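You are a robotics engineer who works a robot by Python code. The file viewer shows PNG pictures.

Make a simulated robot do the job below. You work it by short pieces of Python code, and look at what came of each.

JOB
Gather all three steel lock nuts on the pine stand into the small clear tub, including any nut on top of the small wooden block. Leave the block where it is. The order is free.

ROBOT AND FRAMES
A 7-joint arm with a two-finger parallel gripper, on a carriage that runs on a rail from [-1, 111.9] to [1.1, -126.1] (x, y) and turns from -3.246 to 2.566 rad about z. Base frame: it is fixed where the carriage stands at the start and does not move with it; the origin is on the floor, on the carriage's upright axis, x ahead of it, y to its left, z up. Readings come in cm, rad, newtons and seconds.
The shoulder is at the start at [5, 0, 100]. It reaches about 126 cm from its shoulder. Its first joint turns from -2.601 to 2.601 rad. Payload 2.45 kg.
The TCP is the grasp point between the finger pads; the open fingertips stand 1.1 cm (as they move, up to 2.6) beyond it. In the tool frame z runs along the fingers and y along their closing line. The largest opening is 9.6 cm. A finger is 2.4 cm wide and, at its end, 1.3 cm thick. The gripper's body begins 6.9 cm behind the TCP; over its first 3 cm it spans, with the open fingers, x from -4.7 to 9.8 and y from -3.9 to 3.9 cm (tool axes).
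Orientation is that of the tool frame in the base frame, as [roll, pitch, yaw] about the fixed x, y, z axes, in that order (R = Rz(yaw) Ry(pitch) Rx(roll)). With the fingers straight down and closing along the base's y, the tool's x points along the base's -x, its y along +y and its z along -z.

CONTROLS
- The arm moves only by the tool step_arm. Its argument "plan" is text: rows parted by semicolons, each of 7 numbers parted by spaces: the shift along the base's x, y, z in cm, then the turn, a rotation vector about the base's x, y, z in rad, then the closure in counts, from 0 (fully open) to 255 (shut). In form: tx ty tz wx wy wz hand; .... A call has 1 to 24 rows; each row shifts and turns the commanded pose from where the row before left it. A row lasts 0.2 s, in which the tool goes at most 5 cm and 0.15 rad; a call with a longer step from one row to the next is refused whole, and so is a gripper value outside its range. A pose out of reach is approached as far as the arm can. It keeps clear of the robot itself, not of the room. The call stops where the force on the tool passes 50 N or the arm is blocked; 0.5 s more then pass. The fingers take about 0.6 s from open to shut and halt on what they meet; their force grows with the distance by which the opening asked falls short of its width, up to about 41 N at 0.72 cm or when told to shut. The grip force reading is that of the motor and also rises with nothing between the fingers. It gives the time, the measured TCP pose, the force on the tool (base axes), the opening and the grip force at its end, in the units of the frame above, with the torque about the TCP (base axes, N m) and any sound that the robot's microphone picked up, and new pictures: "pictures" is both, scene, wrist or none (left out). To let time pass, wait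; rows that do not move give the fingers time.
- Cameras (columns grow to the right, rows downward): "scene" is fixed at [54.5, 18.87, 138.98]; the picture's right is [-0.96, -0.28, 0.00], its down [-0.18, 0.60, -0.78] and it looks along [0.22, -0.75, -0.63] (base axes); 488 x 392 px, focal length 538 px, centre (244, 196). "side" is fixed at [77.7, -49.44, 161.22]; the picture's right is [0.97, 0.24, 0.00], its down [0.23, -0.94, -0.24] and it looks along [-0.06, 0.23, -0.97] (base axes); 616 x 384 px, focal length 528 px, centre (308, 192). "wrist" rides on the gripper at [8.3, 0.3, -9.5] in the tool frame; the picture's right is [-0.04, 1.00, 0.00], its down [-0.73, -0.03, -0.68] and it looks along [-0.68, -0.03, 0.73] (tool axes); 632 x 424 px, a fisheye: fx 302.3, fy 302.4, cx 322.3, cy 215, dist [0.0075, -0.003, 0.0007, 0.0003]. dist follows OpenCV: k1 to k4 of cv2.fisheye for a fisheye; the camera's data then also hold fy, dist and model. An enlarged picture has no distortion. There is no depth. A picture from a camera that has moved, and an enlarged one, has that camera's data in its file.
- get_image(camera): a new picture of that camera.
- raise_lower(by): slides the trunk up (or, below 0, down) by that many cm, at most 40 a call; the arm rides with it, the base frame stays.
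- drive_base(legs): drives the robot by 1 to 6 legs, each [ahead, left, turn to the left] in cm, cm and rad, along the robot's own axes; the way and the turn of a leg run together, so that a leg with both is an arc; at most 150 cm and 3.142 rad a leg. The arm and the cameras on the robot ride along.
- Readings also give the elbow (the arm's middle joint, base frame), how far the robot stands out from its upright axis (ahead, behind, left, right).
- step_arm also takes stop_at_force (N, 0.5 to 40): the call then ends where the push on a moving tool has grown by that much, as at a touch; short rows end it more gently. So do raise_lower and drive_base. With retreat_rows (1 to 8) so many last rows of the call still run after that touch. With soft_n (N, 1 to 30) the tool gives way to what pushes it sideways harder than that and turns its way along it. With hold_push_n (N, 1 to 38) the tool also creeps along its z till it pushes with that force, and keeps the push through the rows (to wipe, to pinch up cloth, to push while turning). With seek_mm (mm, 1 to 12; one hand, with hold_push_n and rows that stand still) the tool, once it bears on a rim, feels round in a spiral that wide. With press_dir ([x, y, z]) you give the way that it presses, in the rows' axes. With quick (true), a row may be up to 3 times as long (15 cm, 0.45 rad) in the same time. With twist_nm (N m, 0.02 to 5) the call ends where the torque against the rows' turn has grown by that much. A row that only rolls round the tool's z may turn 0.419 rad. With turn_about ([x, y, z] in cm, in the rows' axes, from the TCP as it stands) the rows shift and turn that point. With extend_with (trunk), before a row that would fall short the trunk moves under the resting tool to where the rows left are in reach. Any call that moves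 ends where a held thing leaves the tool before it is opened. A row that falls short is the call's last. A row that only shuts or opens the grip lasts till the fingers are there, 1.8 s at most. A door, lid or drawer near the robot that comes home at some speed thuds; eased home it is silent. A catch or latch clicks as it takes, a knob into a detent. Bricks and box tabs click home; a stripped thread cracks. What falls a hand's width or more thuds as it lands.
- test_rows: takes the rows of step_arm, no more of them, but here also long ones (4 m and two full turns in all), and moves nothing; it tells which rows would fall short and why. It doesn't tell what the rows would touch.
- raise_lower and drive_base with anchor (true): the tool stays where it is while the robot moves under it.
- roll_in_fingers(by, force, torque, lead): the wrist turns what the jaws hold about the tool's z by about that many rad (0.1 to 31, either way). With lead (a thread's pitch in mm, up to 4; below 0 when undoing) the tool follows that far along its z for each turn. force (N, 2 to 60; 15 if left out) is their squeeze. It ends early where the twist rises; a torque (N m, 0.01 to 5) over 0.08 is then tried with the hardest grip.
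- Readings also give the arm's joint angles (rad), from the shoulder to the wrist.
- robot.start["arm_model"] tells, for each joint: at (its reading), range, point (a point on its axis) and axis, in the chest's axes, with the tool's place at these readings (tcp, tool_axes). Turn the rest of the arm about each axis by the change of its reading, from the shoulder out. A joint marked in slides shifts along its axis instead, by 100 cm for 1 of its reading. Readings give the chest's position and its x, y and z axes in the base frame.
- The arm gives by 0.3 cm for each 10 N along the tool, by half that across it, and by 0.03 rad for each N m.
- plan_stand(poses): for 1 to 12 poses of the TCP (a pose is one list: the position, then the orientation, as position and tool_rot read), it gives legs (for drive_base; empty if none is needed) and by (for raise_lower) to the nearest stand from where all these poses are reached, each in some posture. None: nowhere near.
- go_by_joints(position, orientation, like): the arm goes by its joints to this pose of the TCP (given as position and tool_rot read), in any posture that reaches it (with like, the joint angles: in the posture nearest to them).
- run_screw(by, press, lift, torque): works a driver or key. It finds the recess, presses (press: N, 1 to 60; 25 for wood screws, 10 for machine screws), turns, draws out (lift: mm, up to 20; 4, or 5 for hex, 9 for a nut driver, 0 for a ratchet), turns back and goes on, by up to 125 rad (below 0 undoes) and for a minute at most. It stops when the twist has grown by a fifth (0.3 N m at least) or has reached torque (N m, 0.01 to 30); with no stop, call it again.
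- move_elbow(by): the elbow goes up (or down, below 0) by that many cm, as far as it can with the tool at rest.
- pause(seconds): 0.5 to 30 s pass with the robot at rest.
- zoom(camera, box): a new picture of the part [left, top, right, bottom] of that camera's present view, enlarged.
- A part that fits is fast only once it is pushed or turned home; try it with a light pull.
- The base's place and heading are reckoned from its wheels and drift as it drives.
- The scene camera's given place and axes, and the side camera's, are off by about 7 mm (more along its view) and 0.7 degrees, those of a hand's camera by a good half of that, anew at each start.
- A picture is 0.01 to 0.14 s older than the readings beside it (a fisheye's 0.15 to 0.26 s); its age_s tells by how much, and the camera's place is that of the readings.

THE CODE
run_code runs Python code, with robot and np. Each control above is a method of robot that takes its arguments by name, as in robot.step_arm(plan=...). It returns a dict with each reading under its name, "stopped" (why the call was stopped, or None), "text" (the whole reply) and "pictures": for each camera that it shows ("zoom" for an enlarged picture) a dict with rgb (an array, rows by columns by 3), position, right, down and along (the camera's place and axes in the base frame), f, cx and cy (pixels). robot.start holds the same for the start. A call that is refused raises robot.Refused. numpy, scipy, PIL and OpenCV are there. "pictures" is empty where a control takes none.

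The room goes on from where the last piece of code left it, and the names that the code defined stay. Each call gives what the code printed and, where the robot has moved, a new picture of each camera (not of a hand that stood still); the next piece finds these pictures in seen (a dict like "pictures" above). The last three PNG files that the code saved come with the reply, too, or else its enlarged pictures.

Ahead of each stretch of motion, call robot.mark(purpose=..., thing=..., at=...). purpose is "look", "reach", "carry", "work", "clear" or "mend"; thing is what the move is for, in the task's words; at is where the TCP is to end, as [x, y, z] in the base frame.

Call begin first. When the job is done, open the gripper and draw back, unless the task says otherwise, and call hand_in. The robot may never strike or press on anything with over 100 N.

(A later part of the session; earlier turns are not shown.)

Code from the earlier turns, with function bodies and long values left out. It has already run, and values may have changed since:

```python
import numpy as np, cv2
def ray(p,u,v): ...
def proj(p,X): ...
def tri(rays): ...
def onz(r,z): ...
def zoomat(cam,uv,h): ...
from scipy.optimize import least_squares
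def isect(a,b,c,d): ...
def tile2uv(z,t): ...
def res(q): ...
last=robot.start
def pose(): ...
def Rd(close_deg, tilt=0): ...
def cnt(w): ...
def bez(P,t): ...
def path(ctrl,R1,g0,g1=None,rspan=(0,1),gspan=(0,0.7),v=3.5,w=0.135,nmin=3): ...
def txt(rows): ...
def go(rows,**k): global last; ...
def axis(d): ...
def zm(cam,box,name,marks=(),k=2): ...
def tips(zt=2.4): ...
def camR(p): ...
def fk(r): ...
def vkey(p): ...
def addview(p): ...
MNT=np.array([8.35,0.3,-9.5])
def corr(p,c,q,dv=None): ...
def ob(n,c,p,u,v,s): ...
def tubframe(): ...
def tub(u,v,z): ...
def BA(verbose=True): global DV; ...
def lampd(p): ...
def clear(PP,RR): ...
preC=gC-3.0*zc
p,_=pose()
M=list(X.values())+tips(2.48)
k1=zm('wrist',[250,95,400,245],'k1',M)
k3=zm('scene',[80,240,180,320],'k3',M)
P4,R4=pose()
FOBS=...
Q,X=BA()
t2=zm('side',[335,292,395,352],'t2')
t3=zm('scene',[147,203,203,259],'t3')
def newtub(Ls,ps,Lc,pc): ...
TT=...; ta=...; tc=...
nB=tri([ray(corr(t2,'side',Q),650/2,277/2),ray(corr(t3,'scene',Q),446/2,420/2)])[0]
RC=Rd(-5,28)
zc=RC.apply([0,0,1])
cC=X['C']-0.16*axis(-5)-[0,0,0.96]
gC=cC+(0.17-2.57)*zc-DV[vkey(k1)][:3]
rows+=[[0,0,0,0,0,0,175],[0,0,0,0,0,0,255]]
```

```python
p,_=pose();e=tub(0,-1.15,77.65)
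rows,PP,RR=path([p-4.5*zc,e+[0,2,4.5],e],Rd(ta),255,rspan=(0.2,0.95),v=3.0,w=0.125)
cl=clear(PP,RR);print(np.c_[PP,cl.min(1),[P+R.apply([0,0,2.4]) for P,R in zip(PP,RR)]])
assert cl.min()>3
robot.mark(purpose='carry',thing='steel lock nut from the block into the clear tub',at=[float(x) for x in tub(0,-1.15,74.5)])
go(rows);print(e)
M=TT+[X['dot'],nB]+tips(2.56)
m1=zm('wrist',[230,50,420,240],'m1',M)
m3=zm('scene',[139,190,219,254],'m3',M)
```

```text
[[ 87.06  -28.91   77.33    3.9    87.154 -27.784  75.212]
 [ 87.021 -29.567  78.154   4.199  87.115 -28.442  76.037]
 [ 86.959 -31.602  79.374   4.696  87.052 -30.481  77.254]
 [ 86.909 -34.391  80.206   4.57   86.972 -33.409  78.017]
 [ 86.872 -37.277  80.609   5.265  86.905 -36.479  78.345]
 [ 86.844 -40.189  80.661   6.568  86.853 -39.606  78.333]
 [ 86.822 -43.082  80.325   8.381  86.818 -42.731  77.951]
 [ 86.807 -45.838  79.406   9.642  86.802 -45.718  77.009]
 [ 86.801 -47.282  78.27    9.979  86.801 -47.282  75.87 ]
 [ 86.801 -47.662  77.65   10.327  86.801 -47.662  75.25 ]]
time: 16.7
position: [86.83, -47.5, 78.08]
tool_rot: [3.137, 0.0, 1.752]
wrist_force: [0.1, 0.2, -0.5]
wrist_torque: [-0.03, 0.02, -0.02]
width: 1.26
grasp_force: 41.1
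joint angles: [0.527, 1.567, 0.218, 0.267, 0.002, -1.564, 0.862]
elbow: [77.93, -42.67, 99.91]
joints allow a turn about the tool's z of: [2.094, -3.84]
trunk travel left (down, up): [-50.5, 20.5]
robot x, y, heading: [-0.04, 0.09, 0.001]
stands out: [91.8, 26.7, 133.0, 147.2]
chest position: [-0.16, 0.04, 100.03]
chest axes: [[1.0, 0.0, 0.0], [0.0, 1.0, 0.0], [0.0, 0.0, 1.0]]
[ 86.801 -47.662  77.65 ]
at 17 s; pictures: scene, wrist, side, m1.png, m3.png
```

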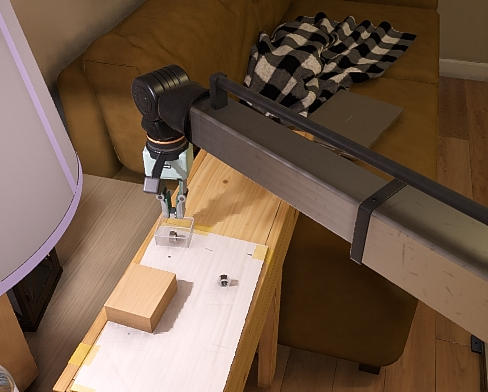

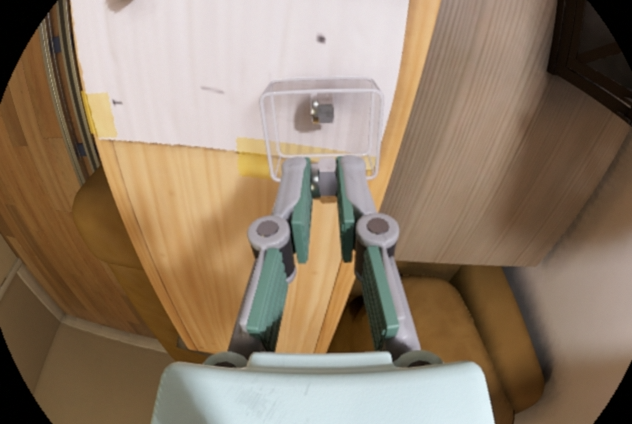

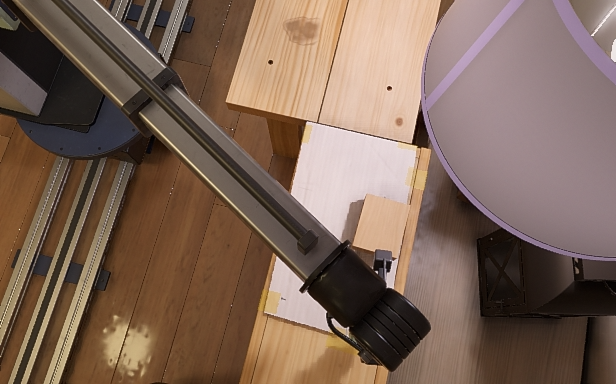

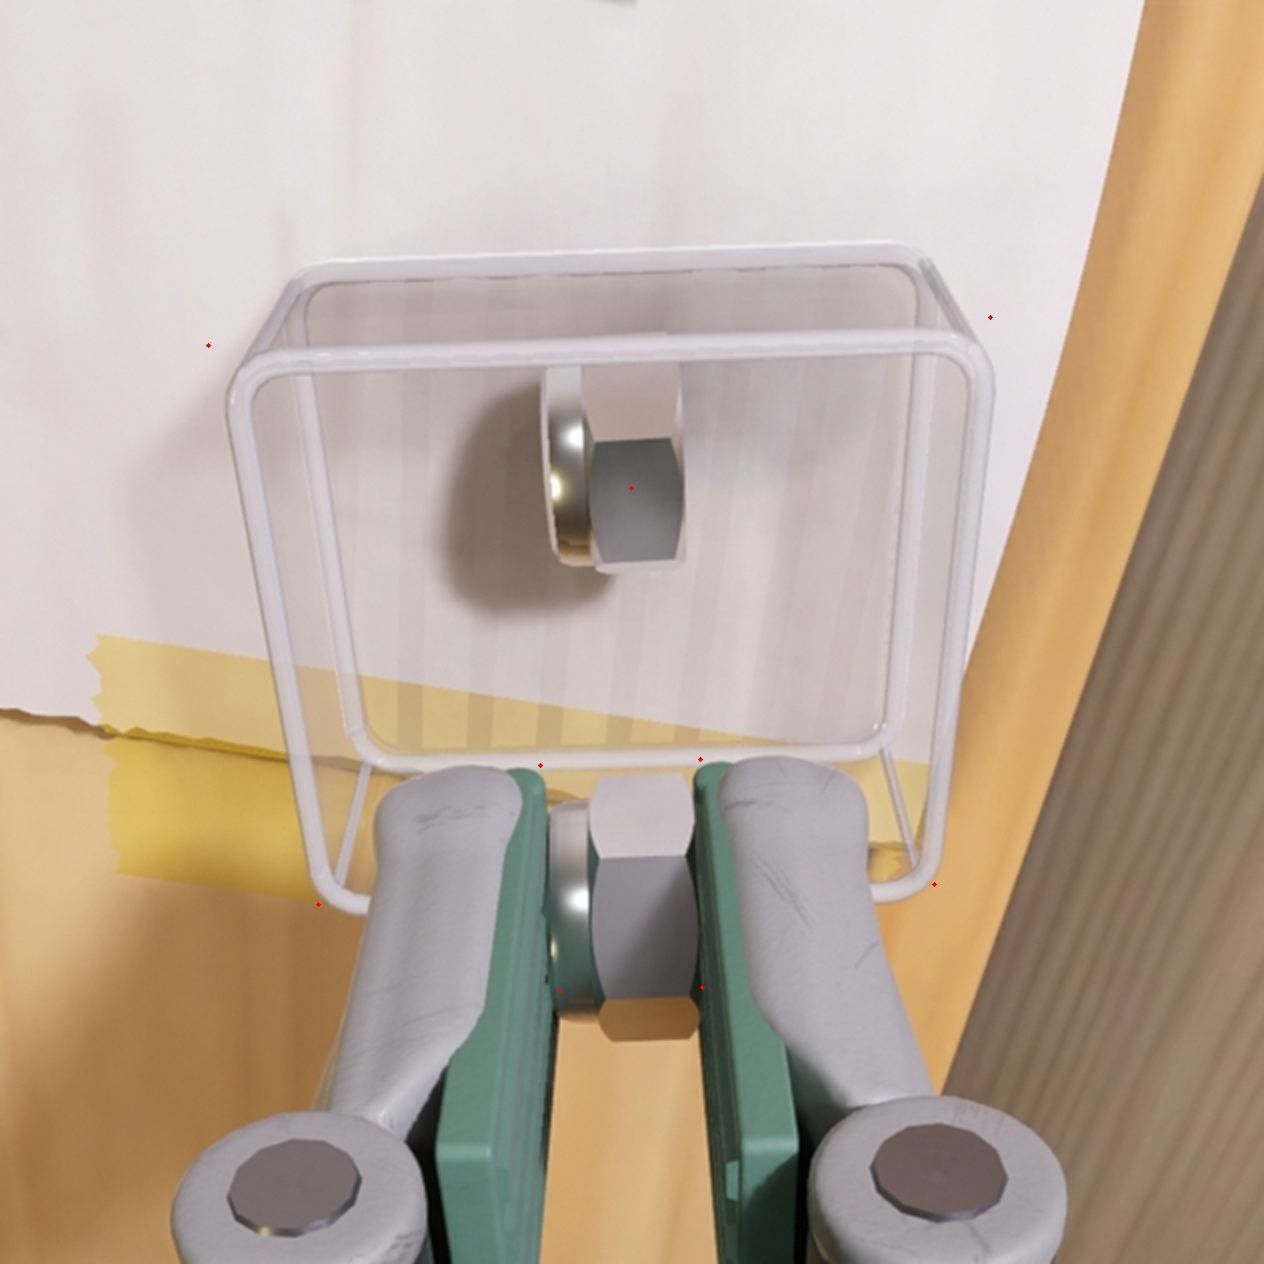

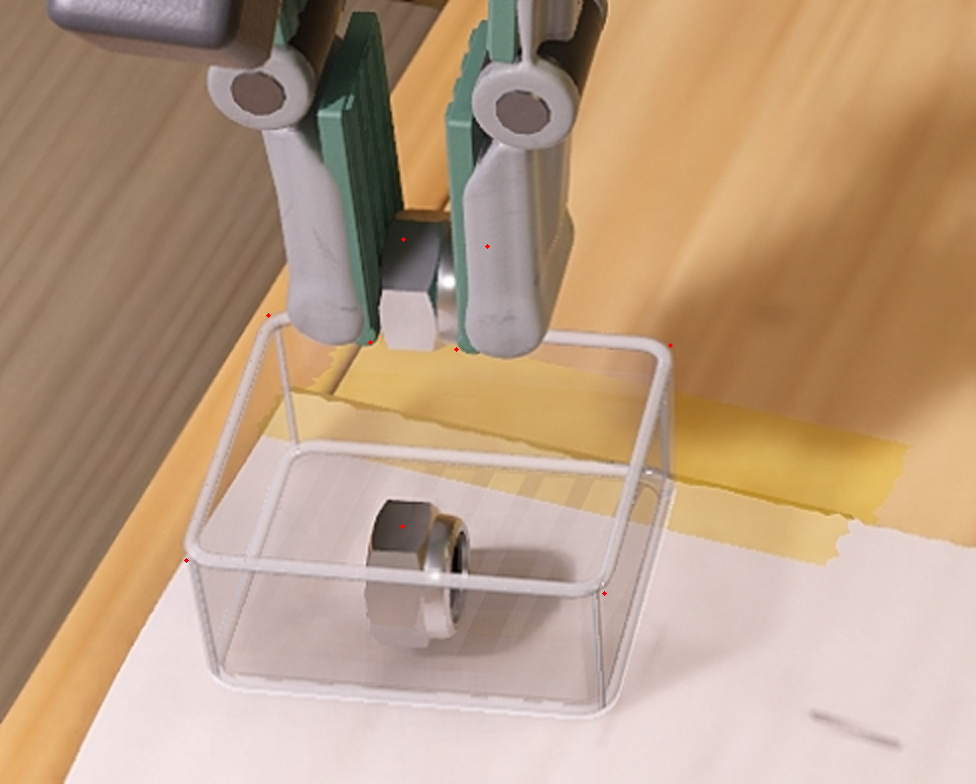

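```python
def pnp(pic,pairs):
    f=lambda d:np.r_[np.concatenate([(proj(corr(pic,'wrist',Q,d),x)-np.array(uv)/2)/pic['f']/0.0015 for x,uv in pairs]),d[:3]/0.12,d[3:]/0.002]
    s=least_squares(f,np.zeros(6));print('pnp',s.x,s.fun);return s.x[:3]
near=((290,360),(930,341));rt=((982,400),(933,850));lf=((241,410),(316,860));far=((355,905),(885,893))
d=pnp(m1,[(TT[0],isect(*near,*rt)),(TT[3],isect(*near,*lf)),(TT[2],isect(*far,*lf)),(TT[1],isect(*far,*rt)),(nB,(636,500))])
p,_=pose();Pt=p+d;print('uv now',(Pt-tc)@axis(ta),(Pt-tc)@axis(ta+90),Pt[2])
assert np.abs(d).max()<0.3
e=tub(0,-1.08,74.6)-d
rows,PP,RR=path([np.r_[e[:2],p[2]-0.8],e],Rd(ta),255,v=1.3)
go(rows,stop_at_force=3);print(e)
if last['stopped'] is None or last['position'][2]<74.95:
    robot.mark(purpose='clear',thing='steel lock nut in the clear tub',at=[float(x) for x in tub(0,-1.1,78)])
    go([[0,0,0,0,0,0,211]])
m1=zm('wrist',[230,80,420,270],'m1')
m3=zm('scene',[139,190,219,254],'m3',TT)
```

```text
pnp [-0.079  0.225  0.252  0.001  0.001  0.003] [-0.168 -0.52  -2.707  0.163  1.748  0.613  1.298 -1.009  0.42   0.739
 -0.661  1.874  2.103  0.266  0.395  1.749]
uv now 0.0202836121628236 -0.7608241811060591 78.33235057669295
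time: 18.4
position: [86.77, -47.97, 76.03]
tool_rot: [3.139, -0.001, 1.75]
wrist_force: [0.4, 0.4, 0.2]
wrist_torque: [-0.04, 0.04, 0.0]
width: 1.26
grasp_force: 41.0
joint angles: [0.531, 1.546, 0.22, 0.269, 0.002, -1.545, 0.86]
elbow: [78.2, -42.81, 97.81]
joints allow a turn about the tool's z of: [2.094, -3.84]
trunk travel left (down, up): [-50.5, 20.5]
robot x, y, heading: [-0.04, 0.09, 0.001]
stands out: [91.8, 26.7, 133.0, 147.2]
chest position: [-0.16, 0.04, 100.02]
chest axes: [[1.0, 0.0, 0.0001], [0.0, 1.0, -0.0001], [-0.0001, 0.0001, 1.0]]
stopped in row 4: the force on the tool changed by as much as was asked; the commanded pose now lies on the row's line, as far along as the tool got
[ 86.867 -47.818  74.348]
at 18 s; pictures: scene, wrist, side, m1.png, m3.png
```

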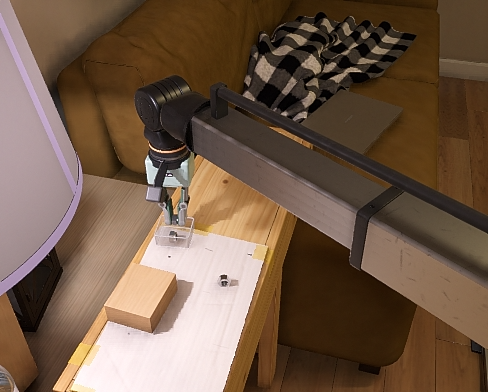

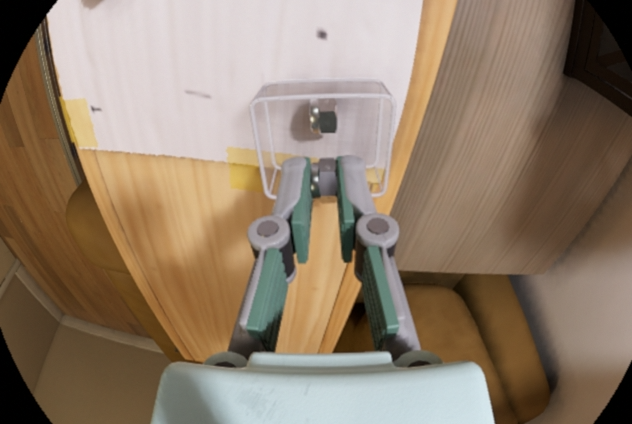

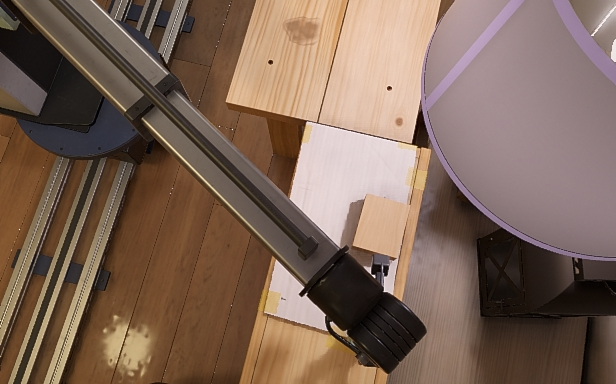

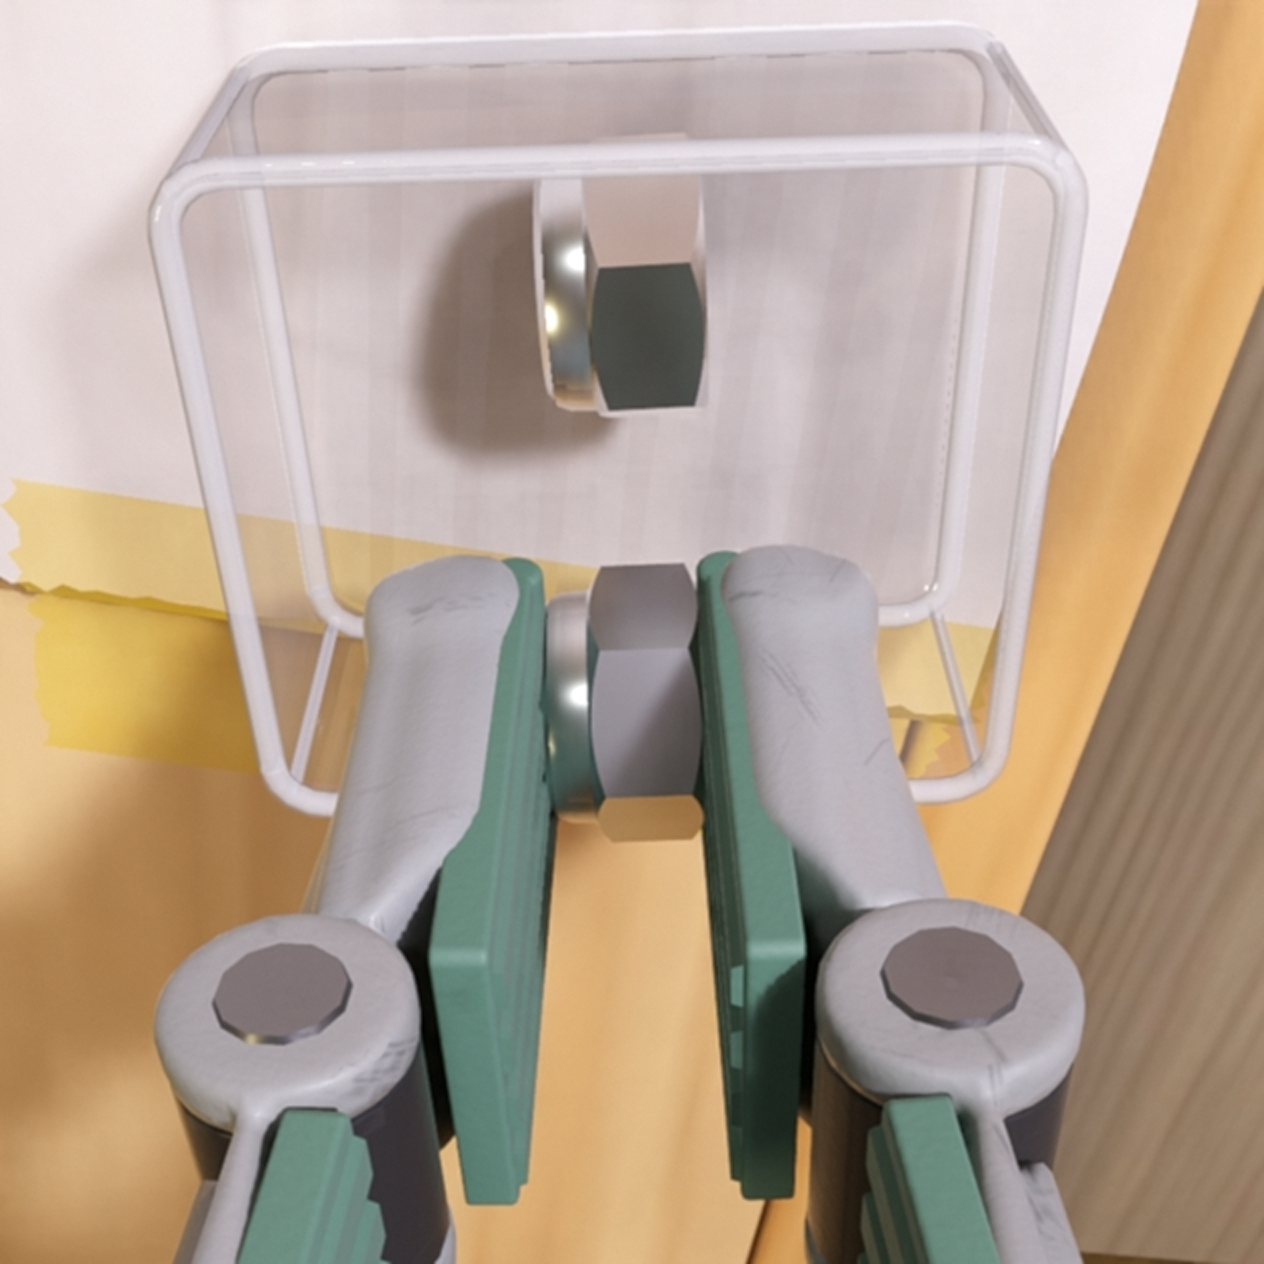

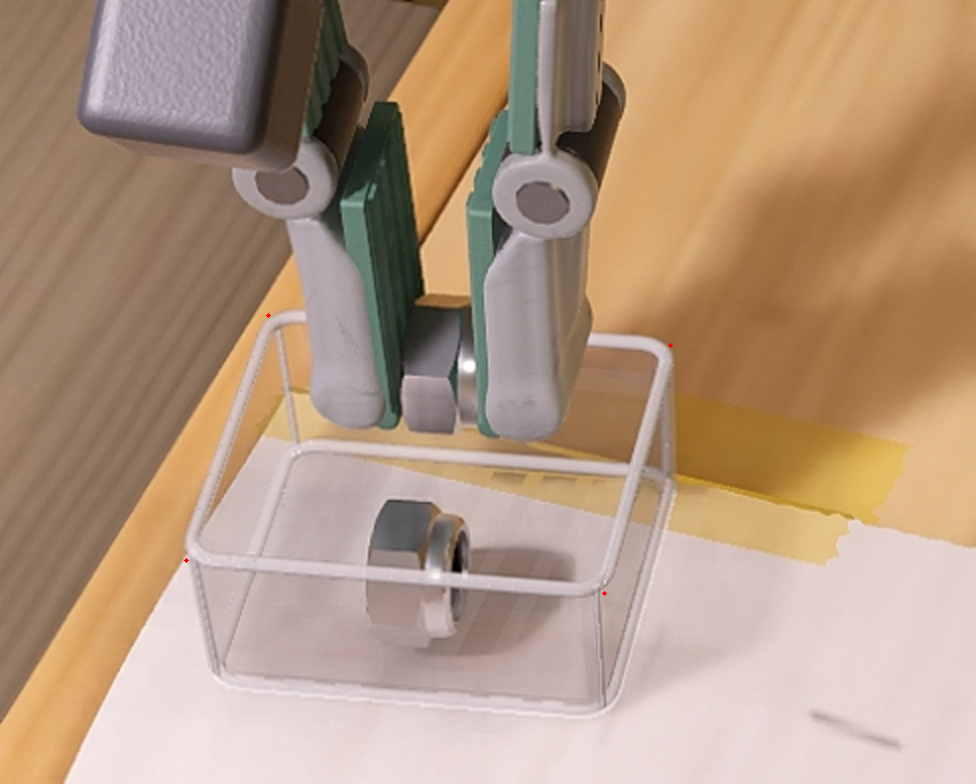

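```python
near=((220,174),(1020,147));rt=((1072,210),(998,740));lf=((165,230),(273,760));far=((320,803),(930,791))
d=pnp(m1,[(TT[0],isect(*near,*rt)),(TT[3],isect(*near,*lf)),(TT[2],isect(*far,*lf)),(TT[1],isect(*far,*rt)),(nB,(648,337))])
p,R=pose()
def uvz(x): return np.array([(x-tc)@axis(ta),(x-tc)@axis(ta+90),x[2]])
print('read',uvz(p),'pnp',uvz(p+d),'cam',uvz(m1['position']-R.apply(MNT)),'fk',uvz(fk(last)+[0.05,0.03,100.0]))
for uv in[(400,428),(481,435)]:
    print([uvz(onz(ray(corr(m3,'scene',Q),uv[0]/2,uv[1]/2),z)) for z in(73.35,73.5,73.65)])
for a,b in[((400,428),(698,553)),((481,435),(542,561)),((432,377),(641,648)),((440,308),(650,796))]:
    print(uvz(tri([ray(corr(m3,'scene',Q),a[0]/2,a[1]/2),ray(corr(m1,'wrist',Q,np.r_[d,0,0,0]),b[0]/2,b[1]/2)])[0]))
m2=zm('side',[335,292,395,352],'m2',TT)
```

```text
pnp [-0.024  0.093  0.041 -0.     0.001  0.003] [-1.126  0.023 -1.294 -0.584  1.195  0.998  1.333 -1.284  0.522  0.808
 -0.202  0.777  0.341 -0.021  0.329  1.431]
read [-0.086 -1.448 76.03 ] pnp [-0.093 -1.352 76.071] cam [-0.137 -1.536 76.151] fk [ 0.033 -1.481 75.988]
[array([ 0.572, -0.419, 73.35 ]), array([ 0.525, -0.258, 73.5  ]), array([ 0.479, -0.097, 73.65 ])]
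[array([-0.646, -0.395, 73.35 ]), array([-0.69 , -0.235, 73.5  ]), array([-0.733, -0.074, 73.65 ])]
[ 0.524 -0.187 73.551]
[-0.665 -0.269 73.452]
[ 0.069 -0.555 74.262]
[ 0.114 -1.596 74.708]
at 18 s; pictures: m2.png
```

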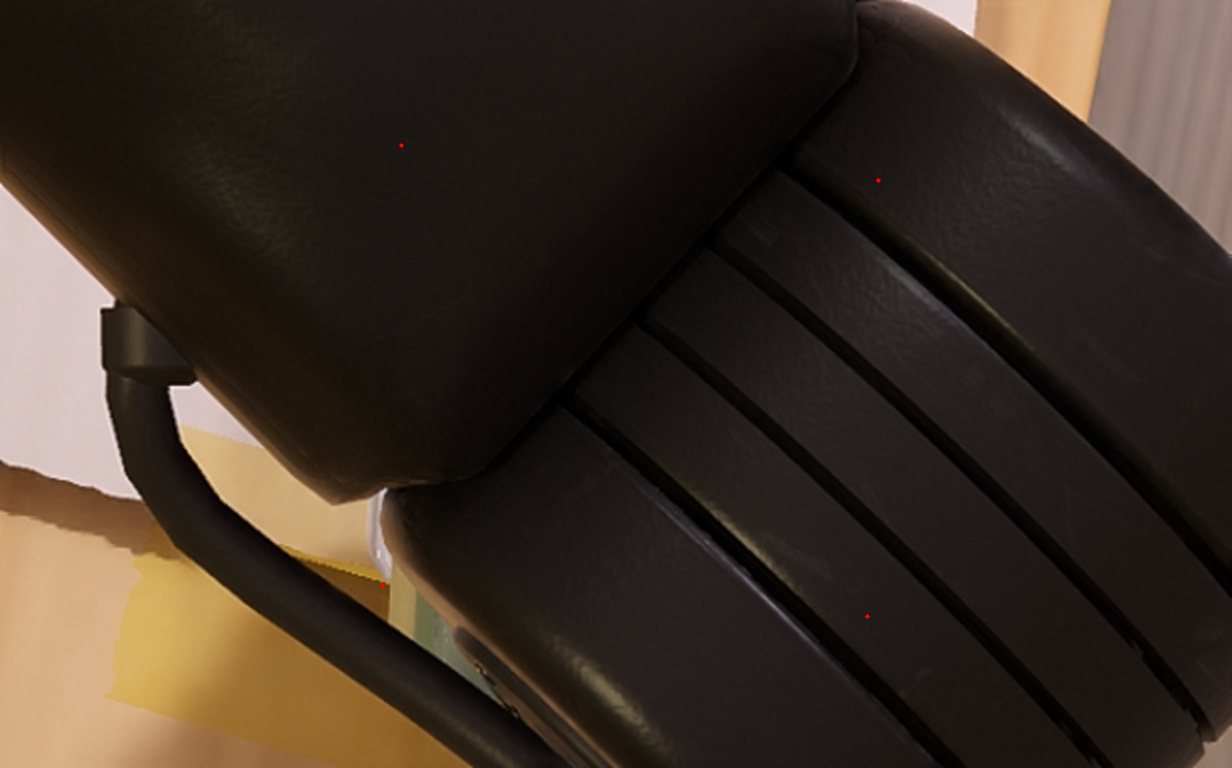

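```python
s=0.42*axis(ta+90)+0.06*axis(ta)
robot.mark(purpose='mend',thing='steel lock nut from the block into the clear tub',at=[float(x) for x in tub(0,-1.03,74.6)])
go([[s[0],s[1],0.03,0,0,0,255],[0,0,-0.3,0,0,0,255],[0,0,-0.8,0,0,0,255],[0,0,-0.38,0,0,0,255]],stop_at_force=3)
print(uvz(pose()[0]))
if last['stopped'] is None or last['position'][2]<74.95:
    robot.mark(purpose='clear',thing='steel lock nut in the clear tub',at=[float(x) for x in tub(0,-1.0,78)])
    go([[0,0,0,0,0,0,211]])
m1=zm('wrist',[230,80,420,270],'m1')
m3=zm('scene',[139,190,219,254],'m3',TT)
```

```text
time: 19.8
position: [86.8, -47.53, 74.64]
tool_rot: [3.139, -0.001, 1.75]
wrist_force: [0.4, -0.6, -0.1]
wrist_torque: [-0.02, -0.01, 0.02]
width: 1.26
grasp_force: 40.8
joint angles: [0.527, 1.531, 0.218, 0.267, 0.002, -1.529, 0.864]
elbow: [77.97, -42.55, 96.63]
joints allow a turn about the tool's z of: [2.094, -3.84]
trunk travel left (down, up): [-50.5, 20.5]
robot x, y, heading: [-0.04, 0.09, 0.001]
stands out: [91.8, 26.7, 133.0, 147.2]
chest position: [-0.16, 0.04, 100.02]
chest axes: [[1.0, 0.0, 0.0], [0.0, 1.0, 0.0], [0.0, 0.0, 1.0]]
[ 0.023 -1.02  74.64 ]
time: 20.6
position: [86.81, -47.52, 74.64]
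tool_rot: [-3.136, 0.001, 1.753]
wrist_force: [-0.5, 0.1, -0.7]
mean force: [-0.16, -0.14, 0.04]
wrist_torque: [0.01, -0.02, -0.01]
width: 1.63
grasp_force: 0.0
joint angles: [0.525, 1.531, 0.22, 0.269, -0.003, -1.534, 0.866]
elbow: [78.29, -42.6, 96.8]
joints allow a turn about the tool's z of: [2.094, -3.84]
trunk travel left (down, up): [-50.5, 20.5]
robot x, y, heading: [-0.04, 0.09, 0.001]
stands out: [92.0, 26.7, 133.0, 147.2]
chest position: [-0.16, 0.04, 100.03]
chest axes: [[1.0, 0.0, 0.0], [0.0, 1.0, 0.0], [0.0, 0.0, 1.0]]
at 21 s; pictures: scene, wrist, side, m1.png, m3.png
```

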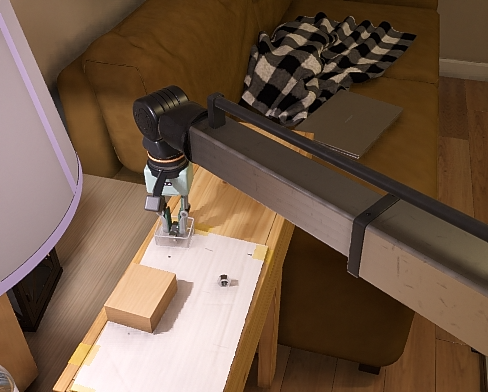

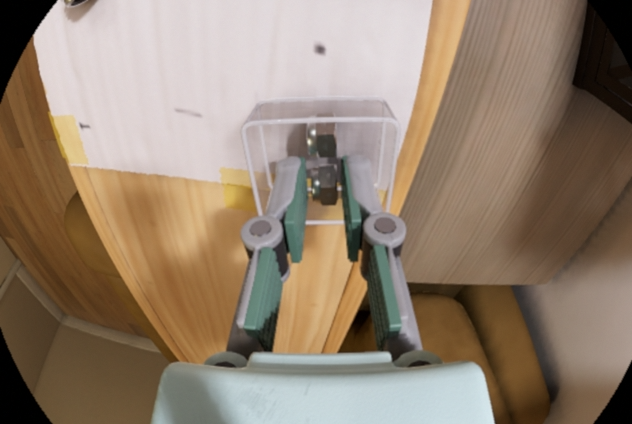

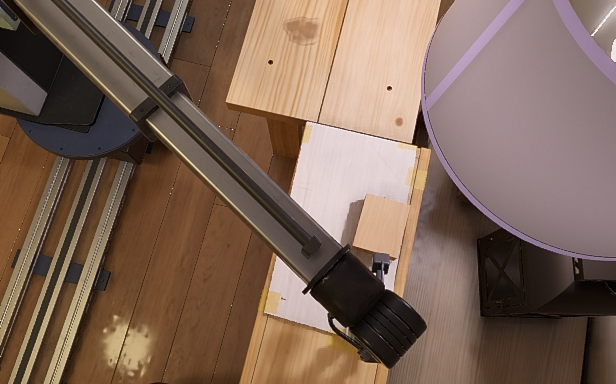

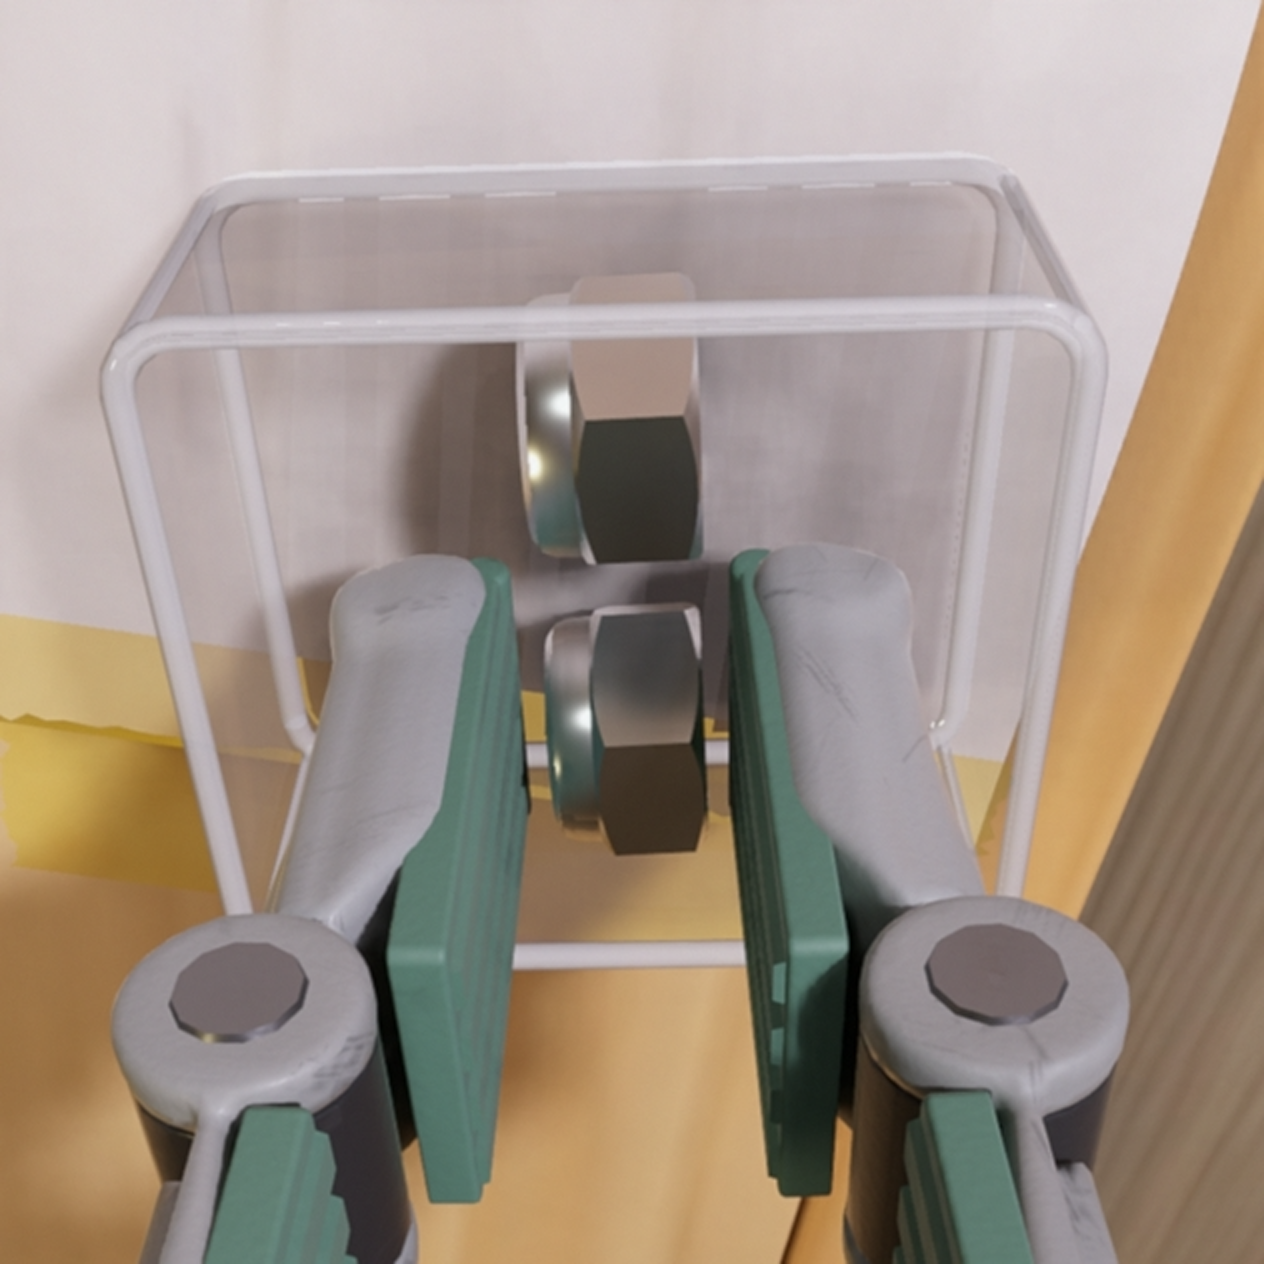

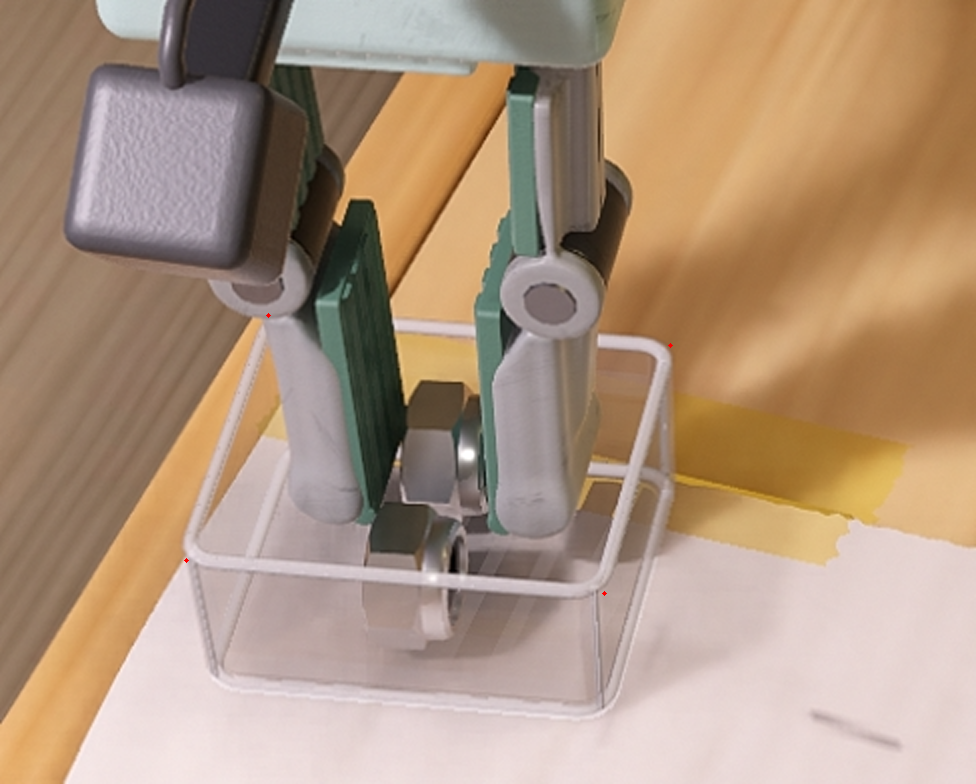

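```python
p,_=pose();RA=Rd(-69.6);gA=X['A']-0.16*axis(110.4);preA=np.r_[gA[:2],77.3]
rows,PP,RR=path([p+[0,0,4],p+[0,0,7.5],preA+[0,0,4],preA],RA,211,175,rspan=(0.22,0.97),gspan=(0.42,0.43),v=3.0,w=0.145)
print(np.c_[PP,clear(PP,RR).min(1),[r.as_euler('xyz')[2] for r in RR],[211]+[r[6] for r in rows]])
t=robot.test_rows(plan=txt(rows))['text'];print(t);assert 'every row' in t
robot.mark(purpose='reach',thing='last steel lock nut on the stand',at=[float(gA[0]),float(gA[1]),74.15])
go(rows);print(preA)
M=[X['A'],X['blk1'],X['dot'],X['tee']]+tips(2.44)
n1=zm('wrist',[250,95,400,245],'n1',M)
n3=zm('scene',[140,200,260,300],'n3',M+TT)
n2=zm('side',[335,292,395,352],'n2',TT)
```

```text
[[ 86.81  -47.52   74.64   10.483   1.753 211.   ]
 [ 86.795 -47.509  75.714  10.286   1.753 211.   ]
 [ 86.323 -47.15   77.979   9.998   1.744 211.   ]
 [ 85.434 -46.474  79.151   9.853   1.601 211.   ]
 [ 84.439 -45.719  79.799   9.731   1.459 211.   ]
 [ 83.345 -44.887  80.2     9.644   1.316 175.   ]
 [ 82.162 -43.988  80.423   9.363   1.173 175.   ]
 [ 80.9   -43.029  80.493   9.202   1.03  175.   ]
 [ 79.569 -42.018  80.412   9.279   0.888 175.   ]
 [ 78.187 -40.968  80.163   9.61    0.745 175.   ]
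 [ 76.781 -39.9    79.697  10.167   0.602 175.   ]
 [ 75.431 -38.874  78.878  10.495   0.46  175.   ]
 [ 74.739 -38.348  77.955  10.696   0.369 175.   ]
 [ 74.61  -38.25   77.3    10.759   0.356 175.   ]]
every row is in reach
time: 23.6
position: [74.55, -38.21, 77.39]
tool_rot: [3.139, -0.006, 0.352]
wrist_force: [0.6, -0.2, 0.4]
wrist_torque: [0.01, 0.0, 0.01]
width: 3.02
grasp_force: 0.1
joint angles: [0.503, 1.559, 0.143, 0.188, 0.002, -1.552, 2.285]
elbow: [65.68, -33.67, 99.24]
joints allow a turn about the tool's z of: [0.698, -5.236]
trunk travel left (down, up): [-50.5, 20.5]
robot x, y, heading: [-0.04, 0.09, 0.001]
stands out: [85.0, 26.7, 133.0, 147.2]
chest position: [-0.16, 0.04, 100.03]
chest axes: [[1.0, 0.0, 0.0], [0.0, 1.0, 0.0], [0.0, 0.0, 1.0]]
[ 74.61 -38.25  77.3 ]
at 24 s; pictures: scene, wrist, side, n1.png, n3.png, n2.png
```

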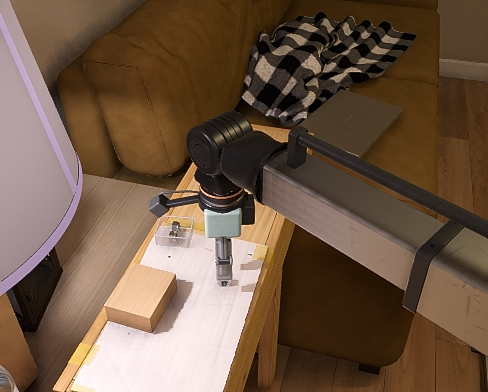

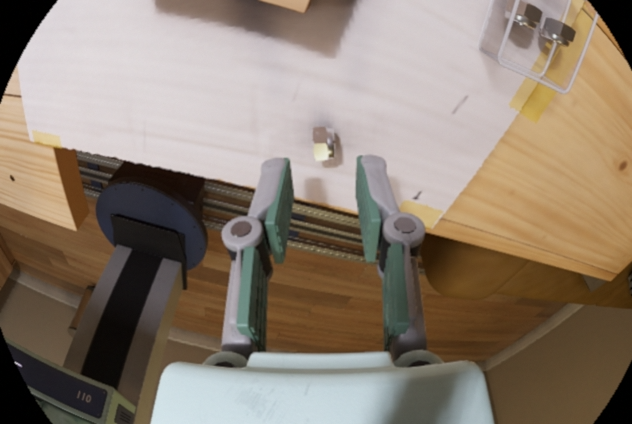

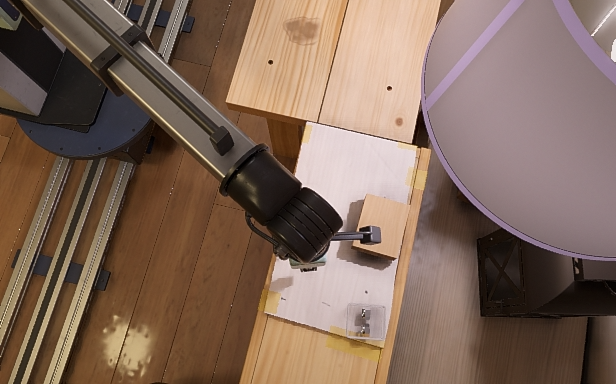

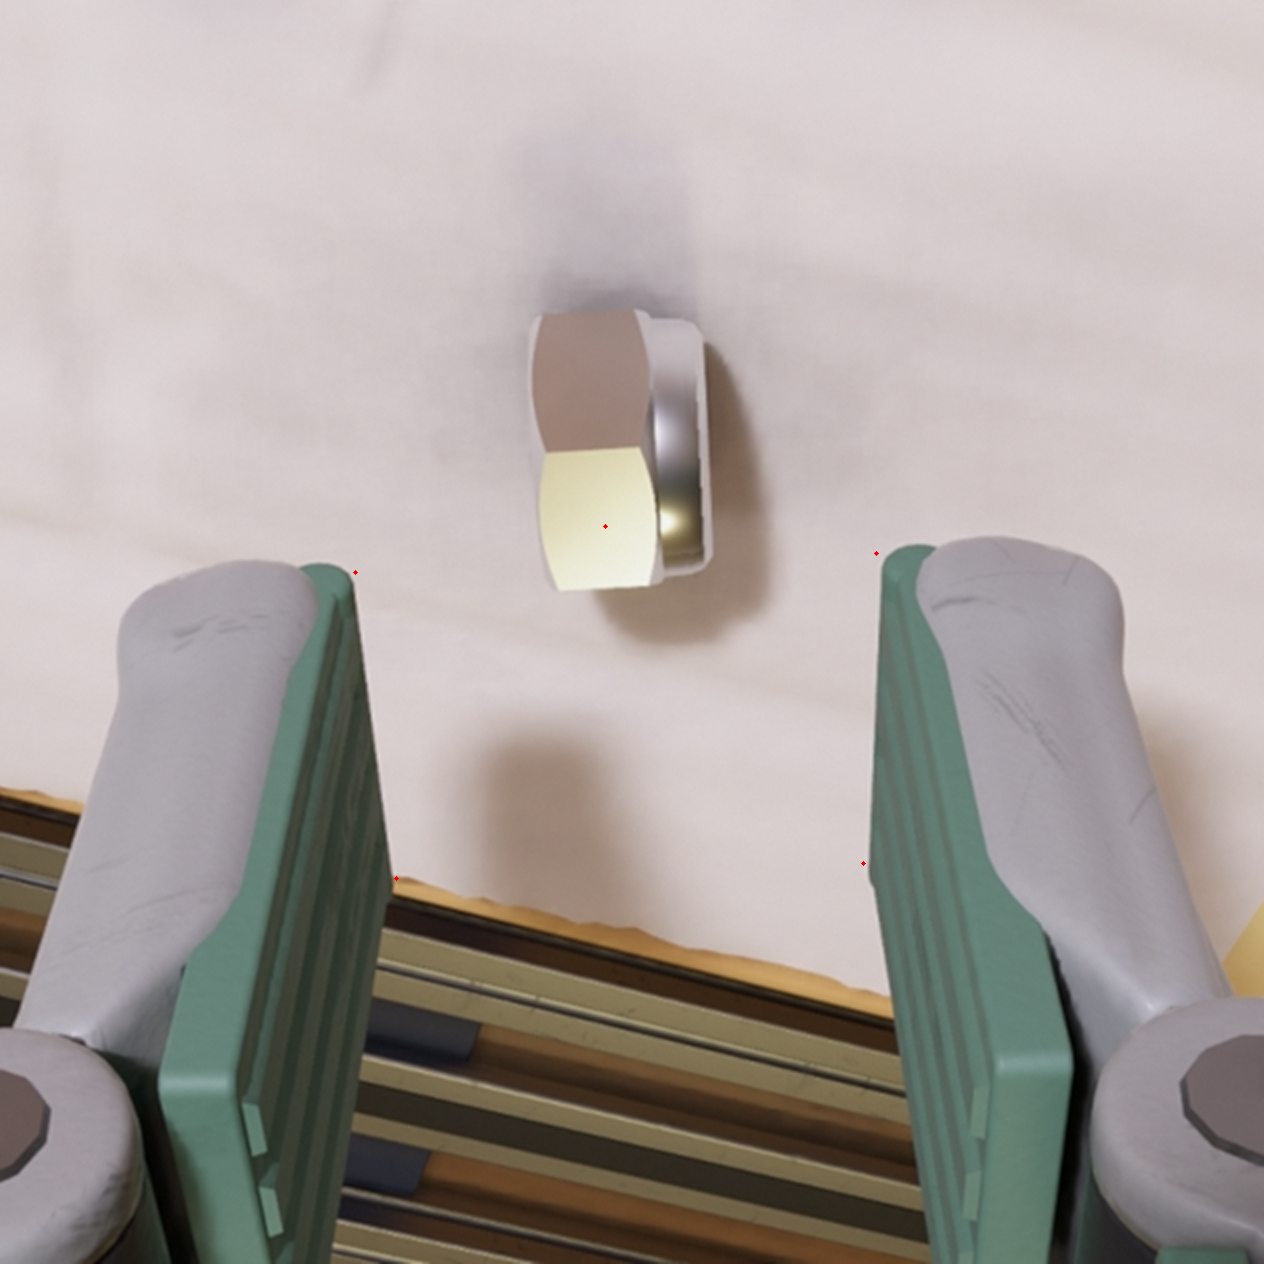

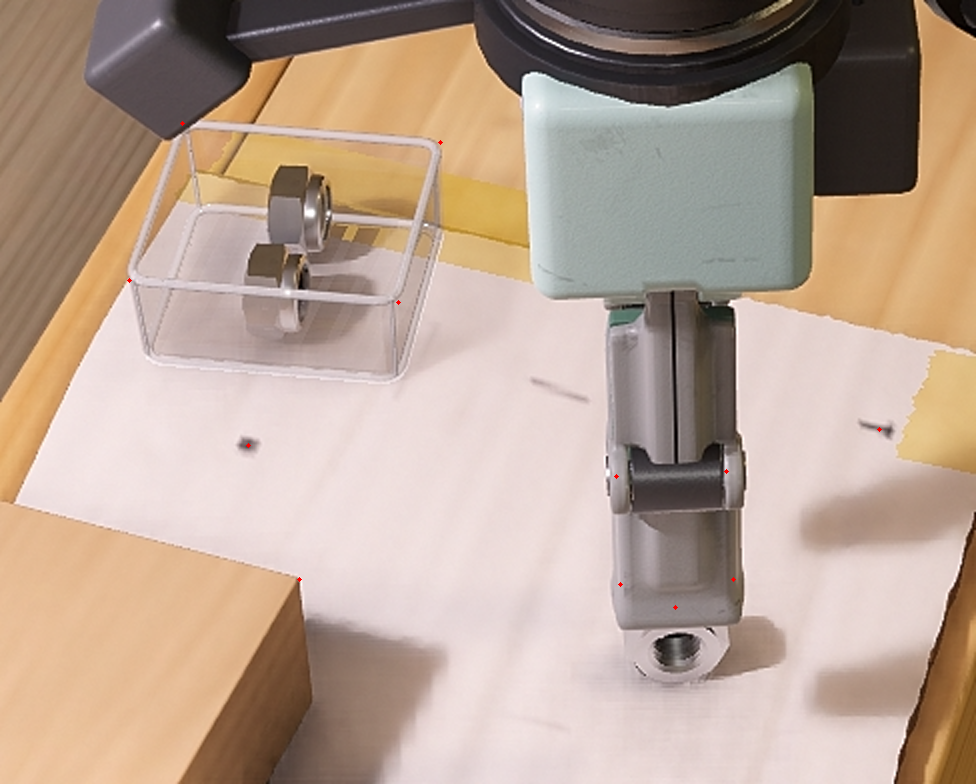

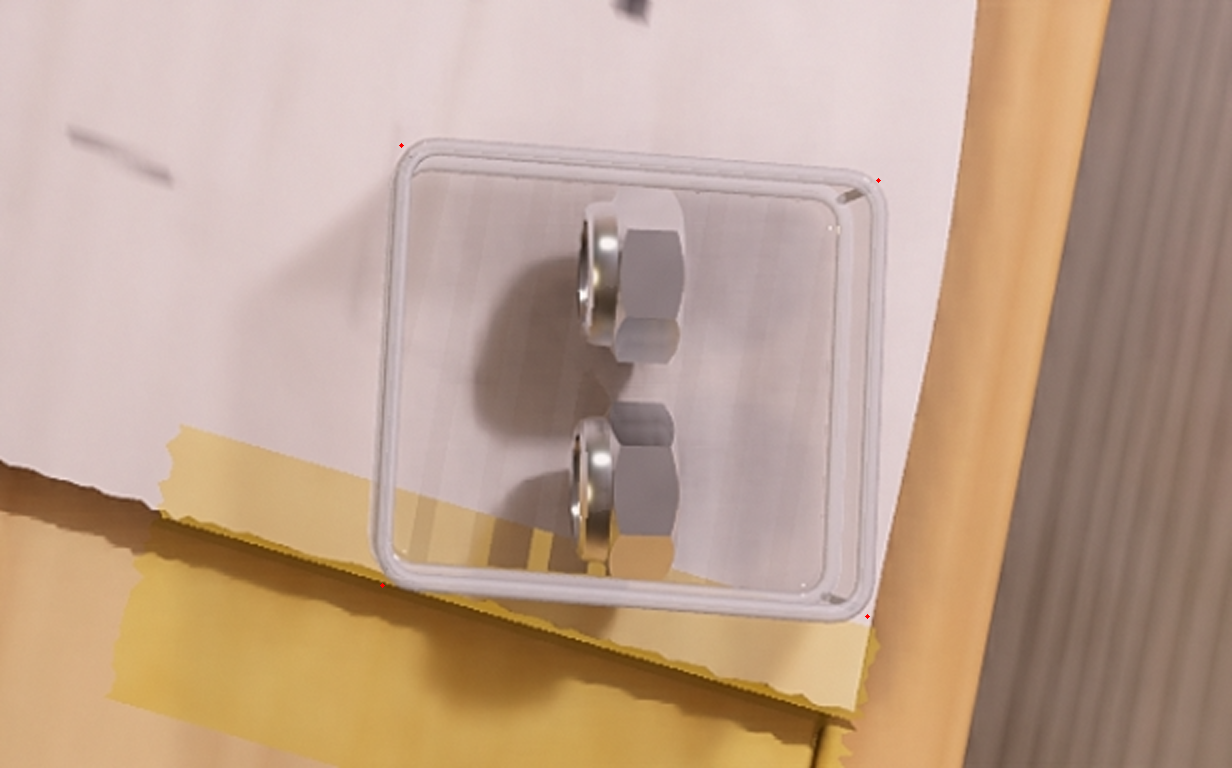

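```python
p,_=pose();tgt=np.r_[p[:2]+[0.04,0],74.17]
rows,PP,RR=path([tgt],Rd(-69.3),175,v=1.6)
rows+=[[0,0,0,0,0,0,175],[0,0,0,0,0,0,255]]
robot.mark(purpose='reach',thing='last steel lock nut on the stand',at=[float(x) for x in tgt])
go(rows);print(tgt)
o1=zm('wrist',[250,115,400,265],'o1',[X['A']])
```

```text
time: 25.1
position: [74.63, -38.16, 74.07]
tool_rot: [3.138, 0.005, 0.362]
wrist_force: [0.2, -0.2, 0.6]
mean force: [0.39, -0.23, 0.41]
wrist_torque: [0.01, 0.02, -0.02]
width: 1.28
grasp_force: 40.6
joint angles: [0.499, 1.517, 0.145, 0.19, -0.005, -1.517, 2.279]
elbow: [65.93, -33.45, 95.95]
joints allow a turn about the tool's z of: [0.698, -5.236]
trunk travel left (down, up): [-50.5, 20.5]
robot x, y, heading: [-0.04, 0.09, 0.001]
stands out: [85.2, 26.7, 133.0, 147.2]
chest position: [-0.16, 0.04, 100.03]
chest axes: [[1.0, 0.0, 0.0], [0.0, 1.0, 0.0], [0.0, 0.0, 1.0]]
[ 74.59 -38.21  74.17]
at 25 s; pictures: scene, wrist, side, o1.png
```

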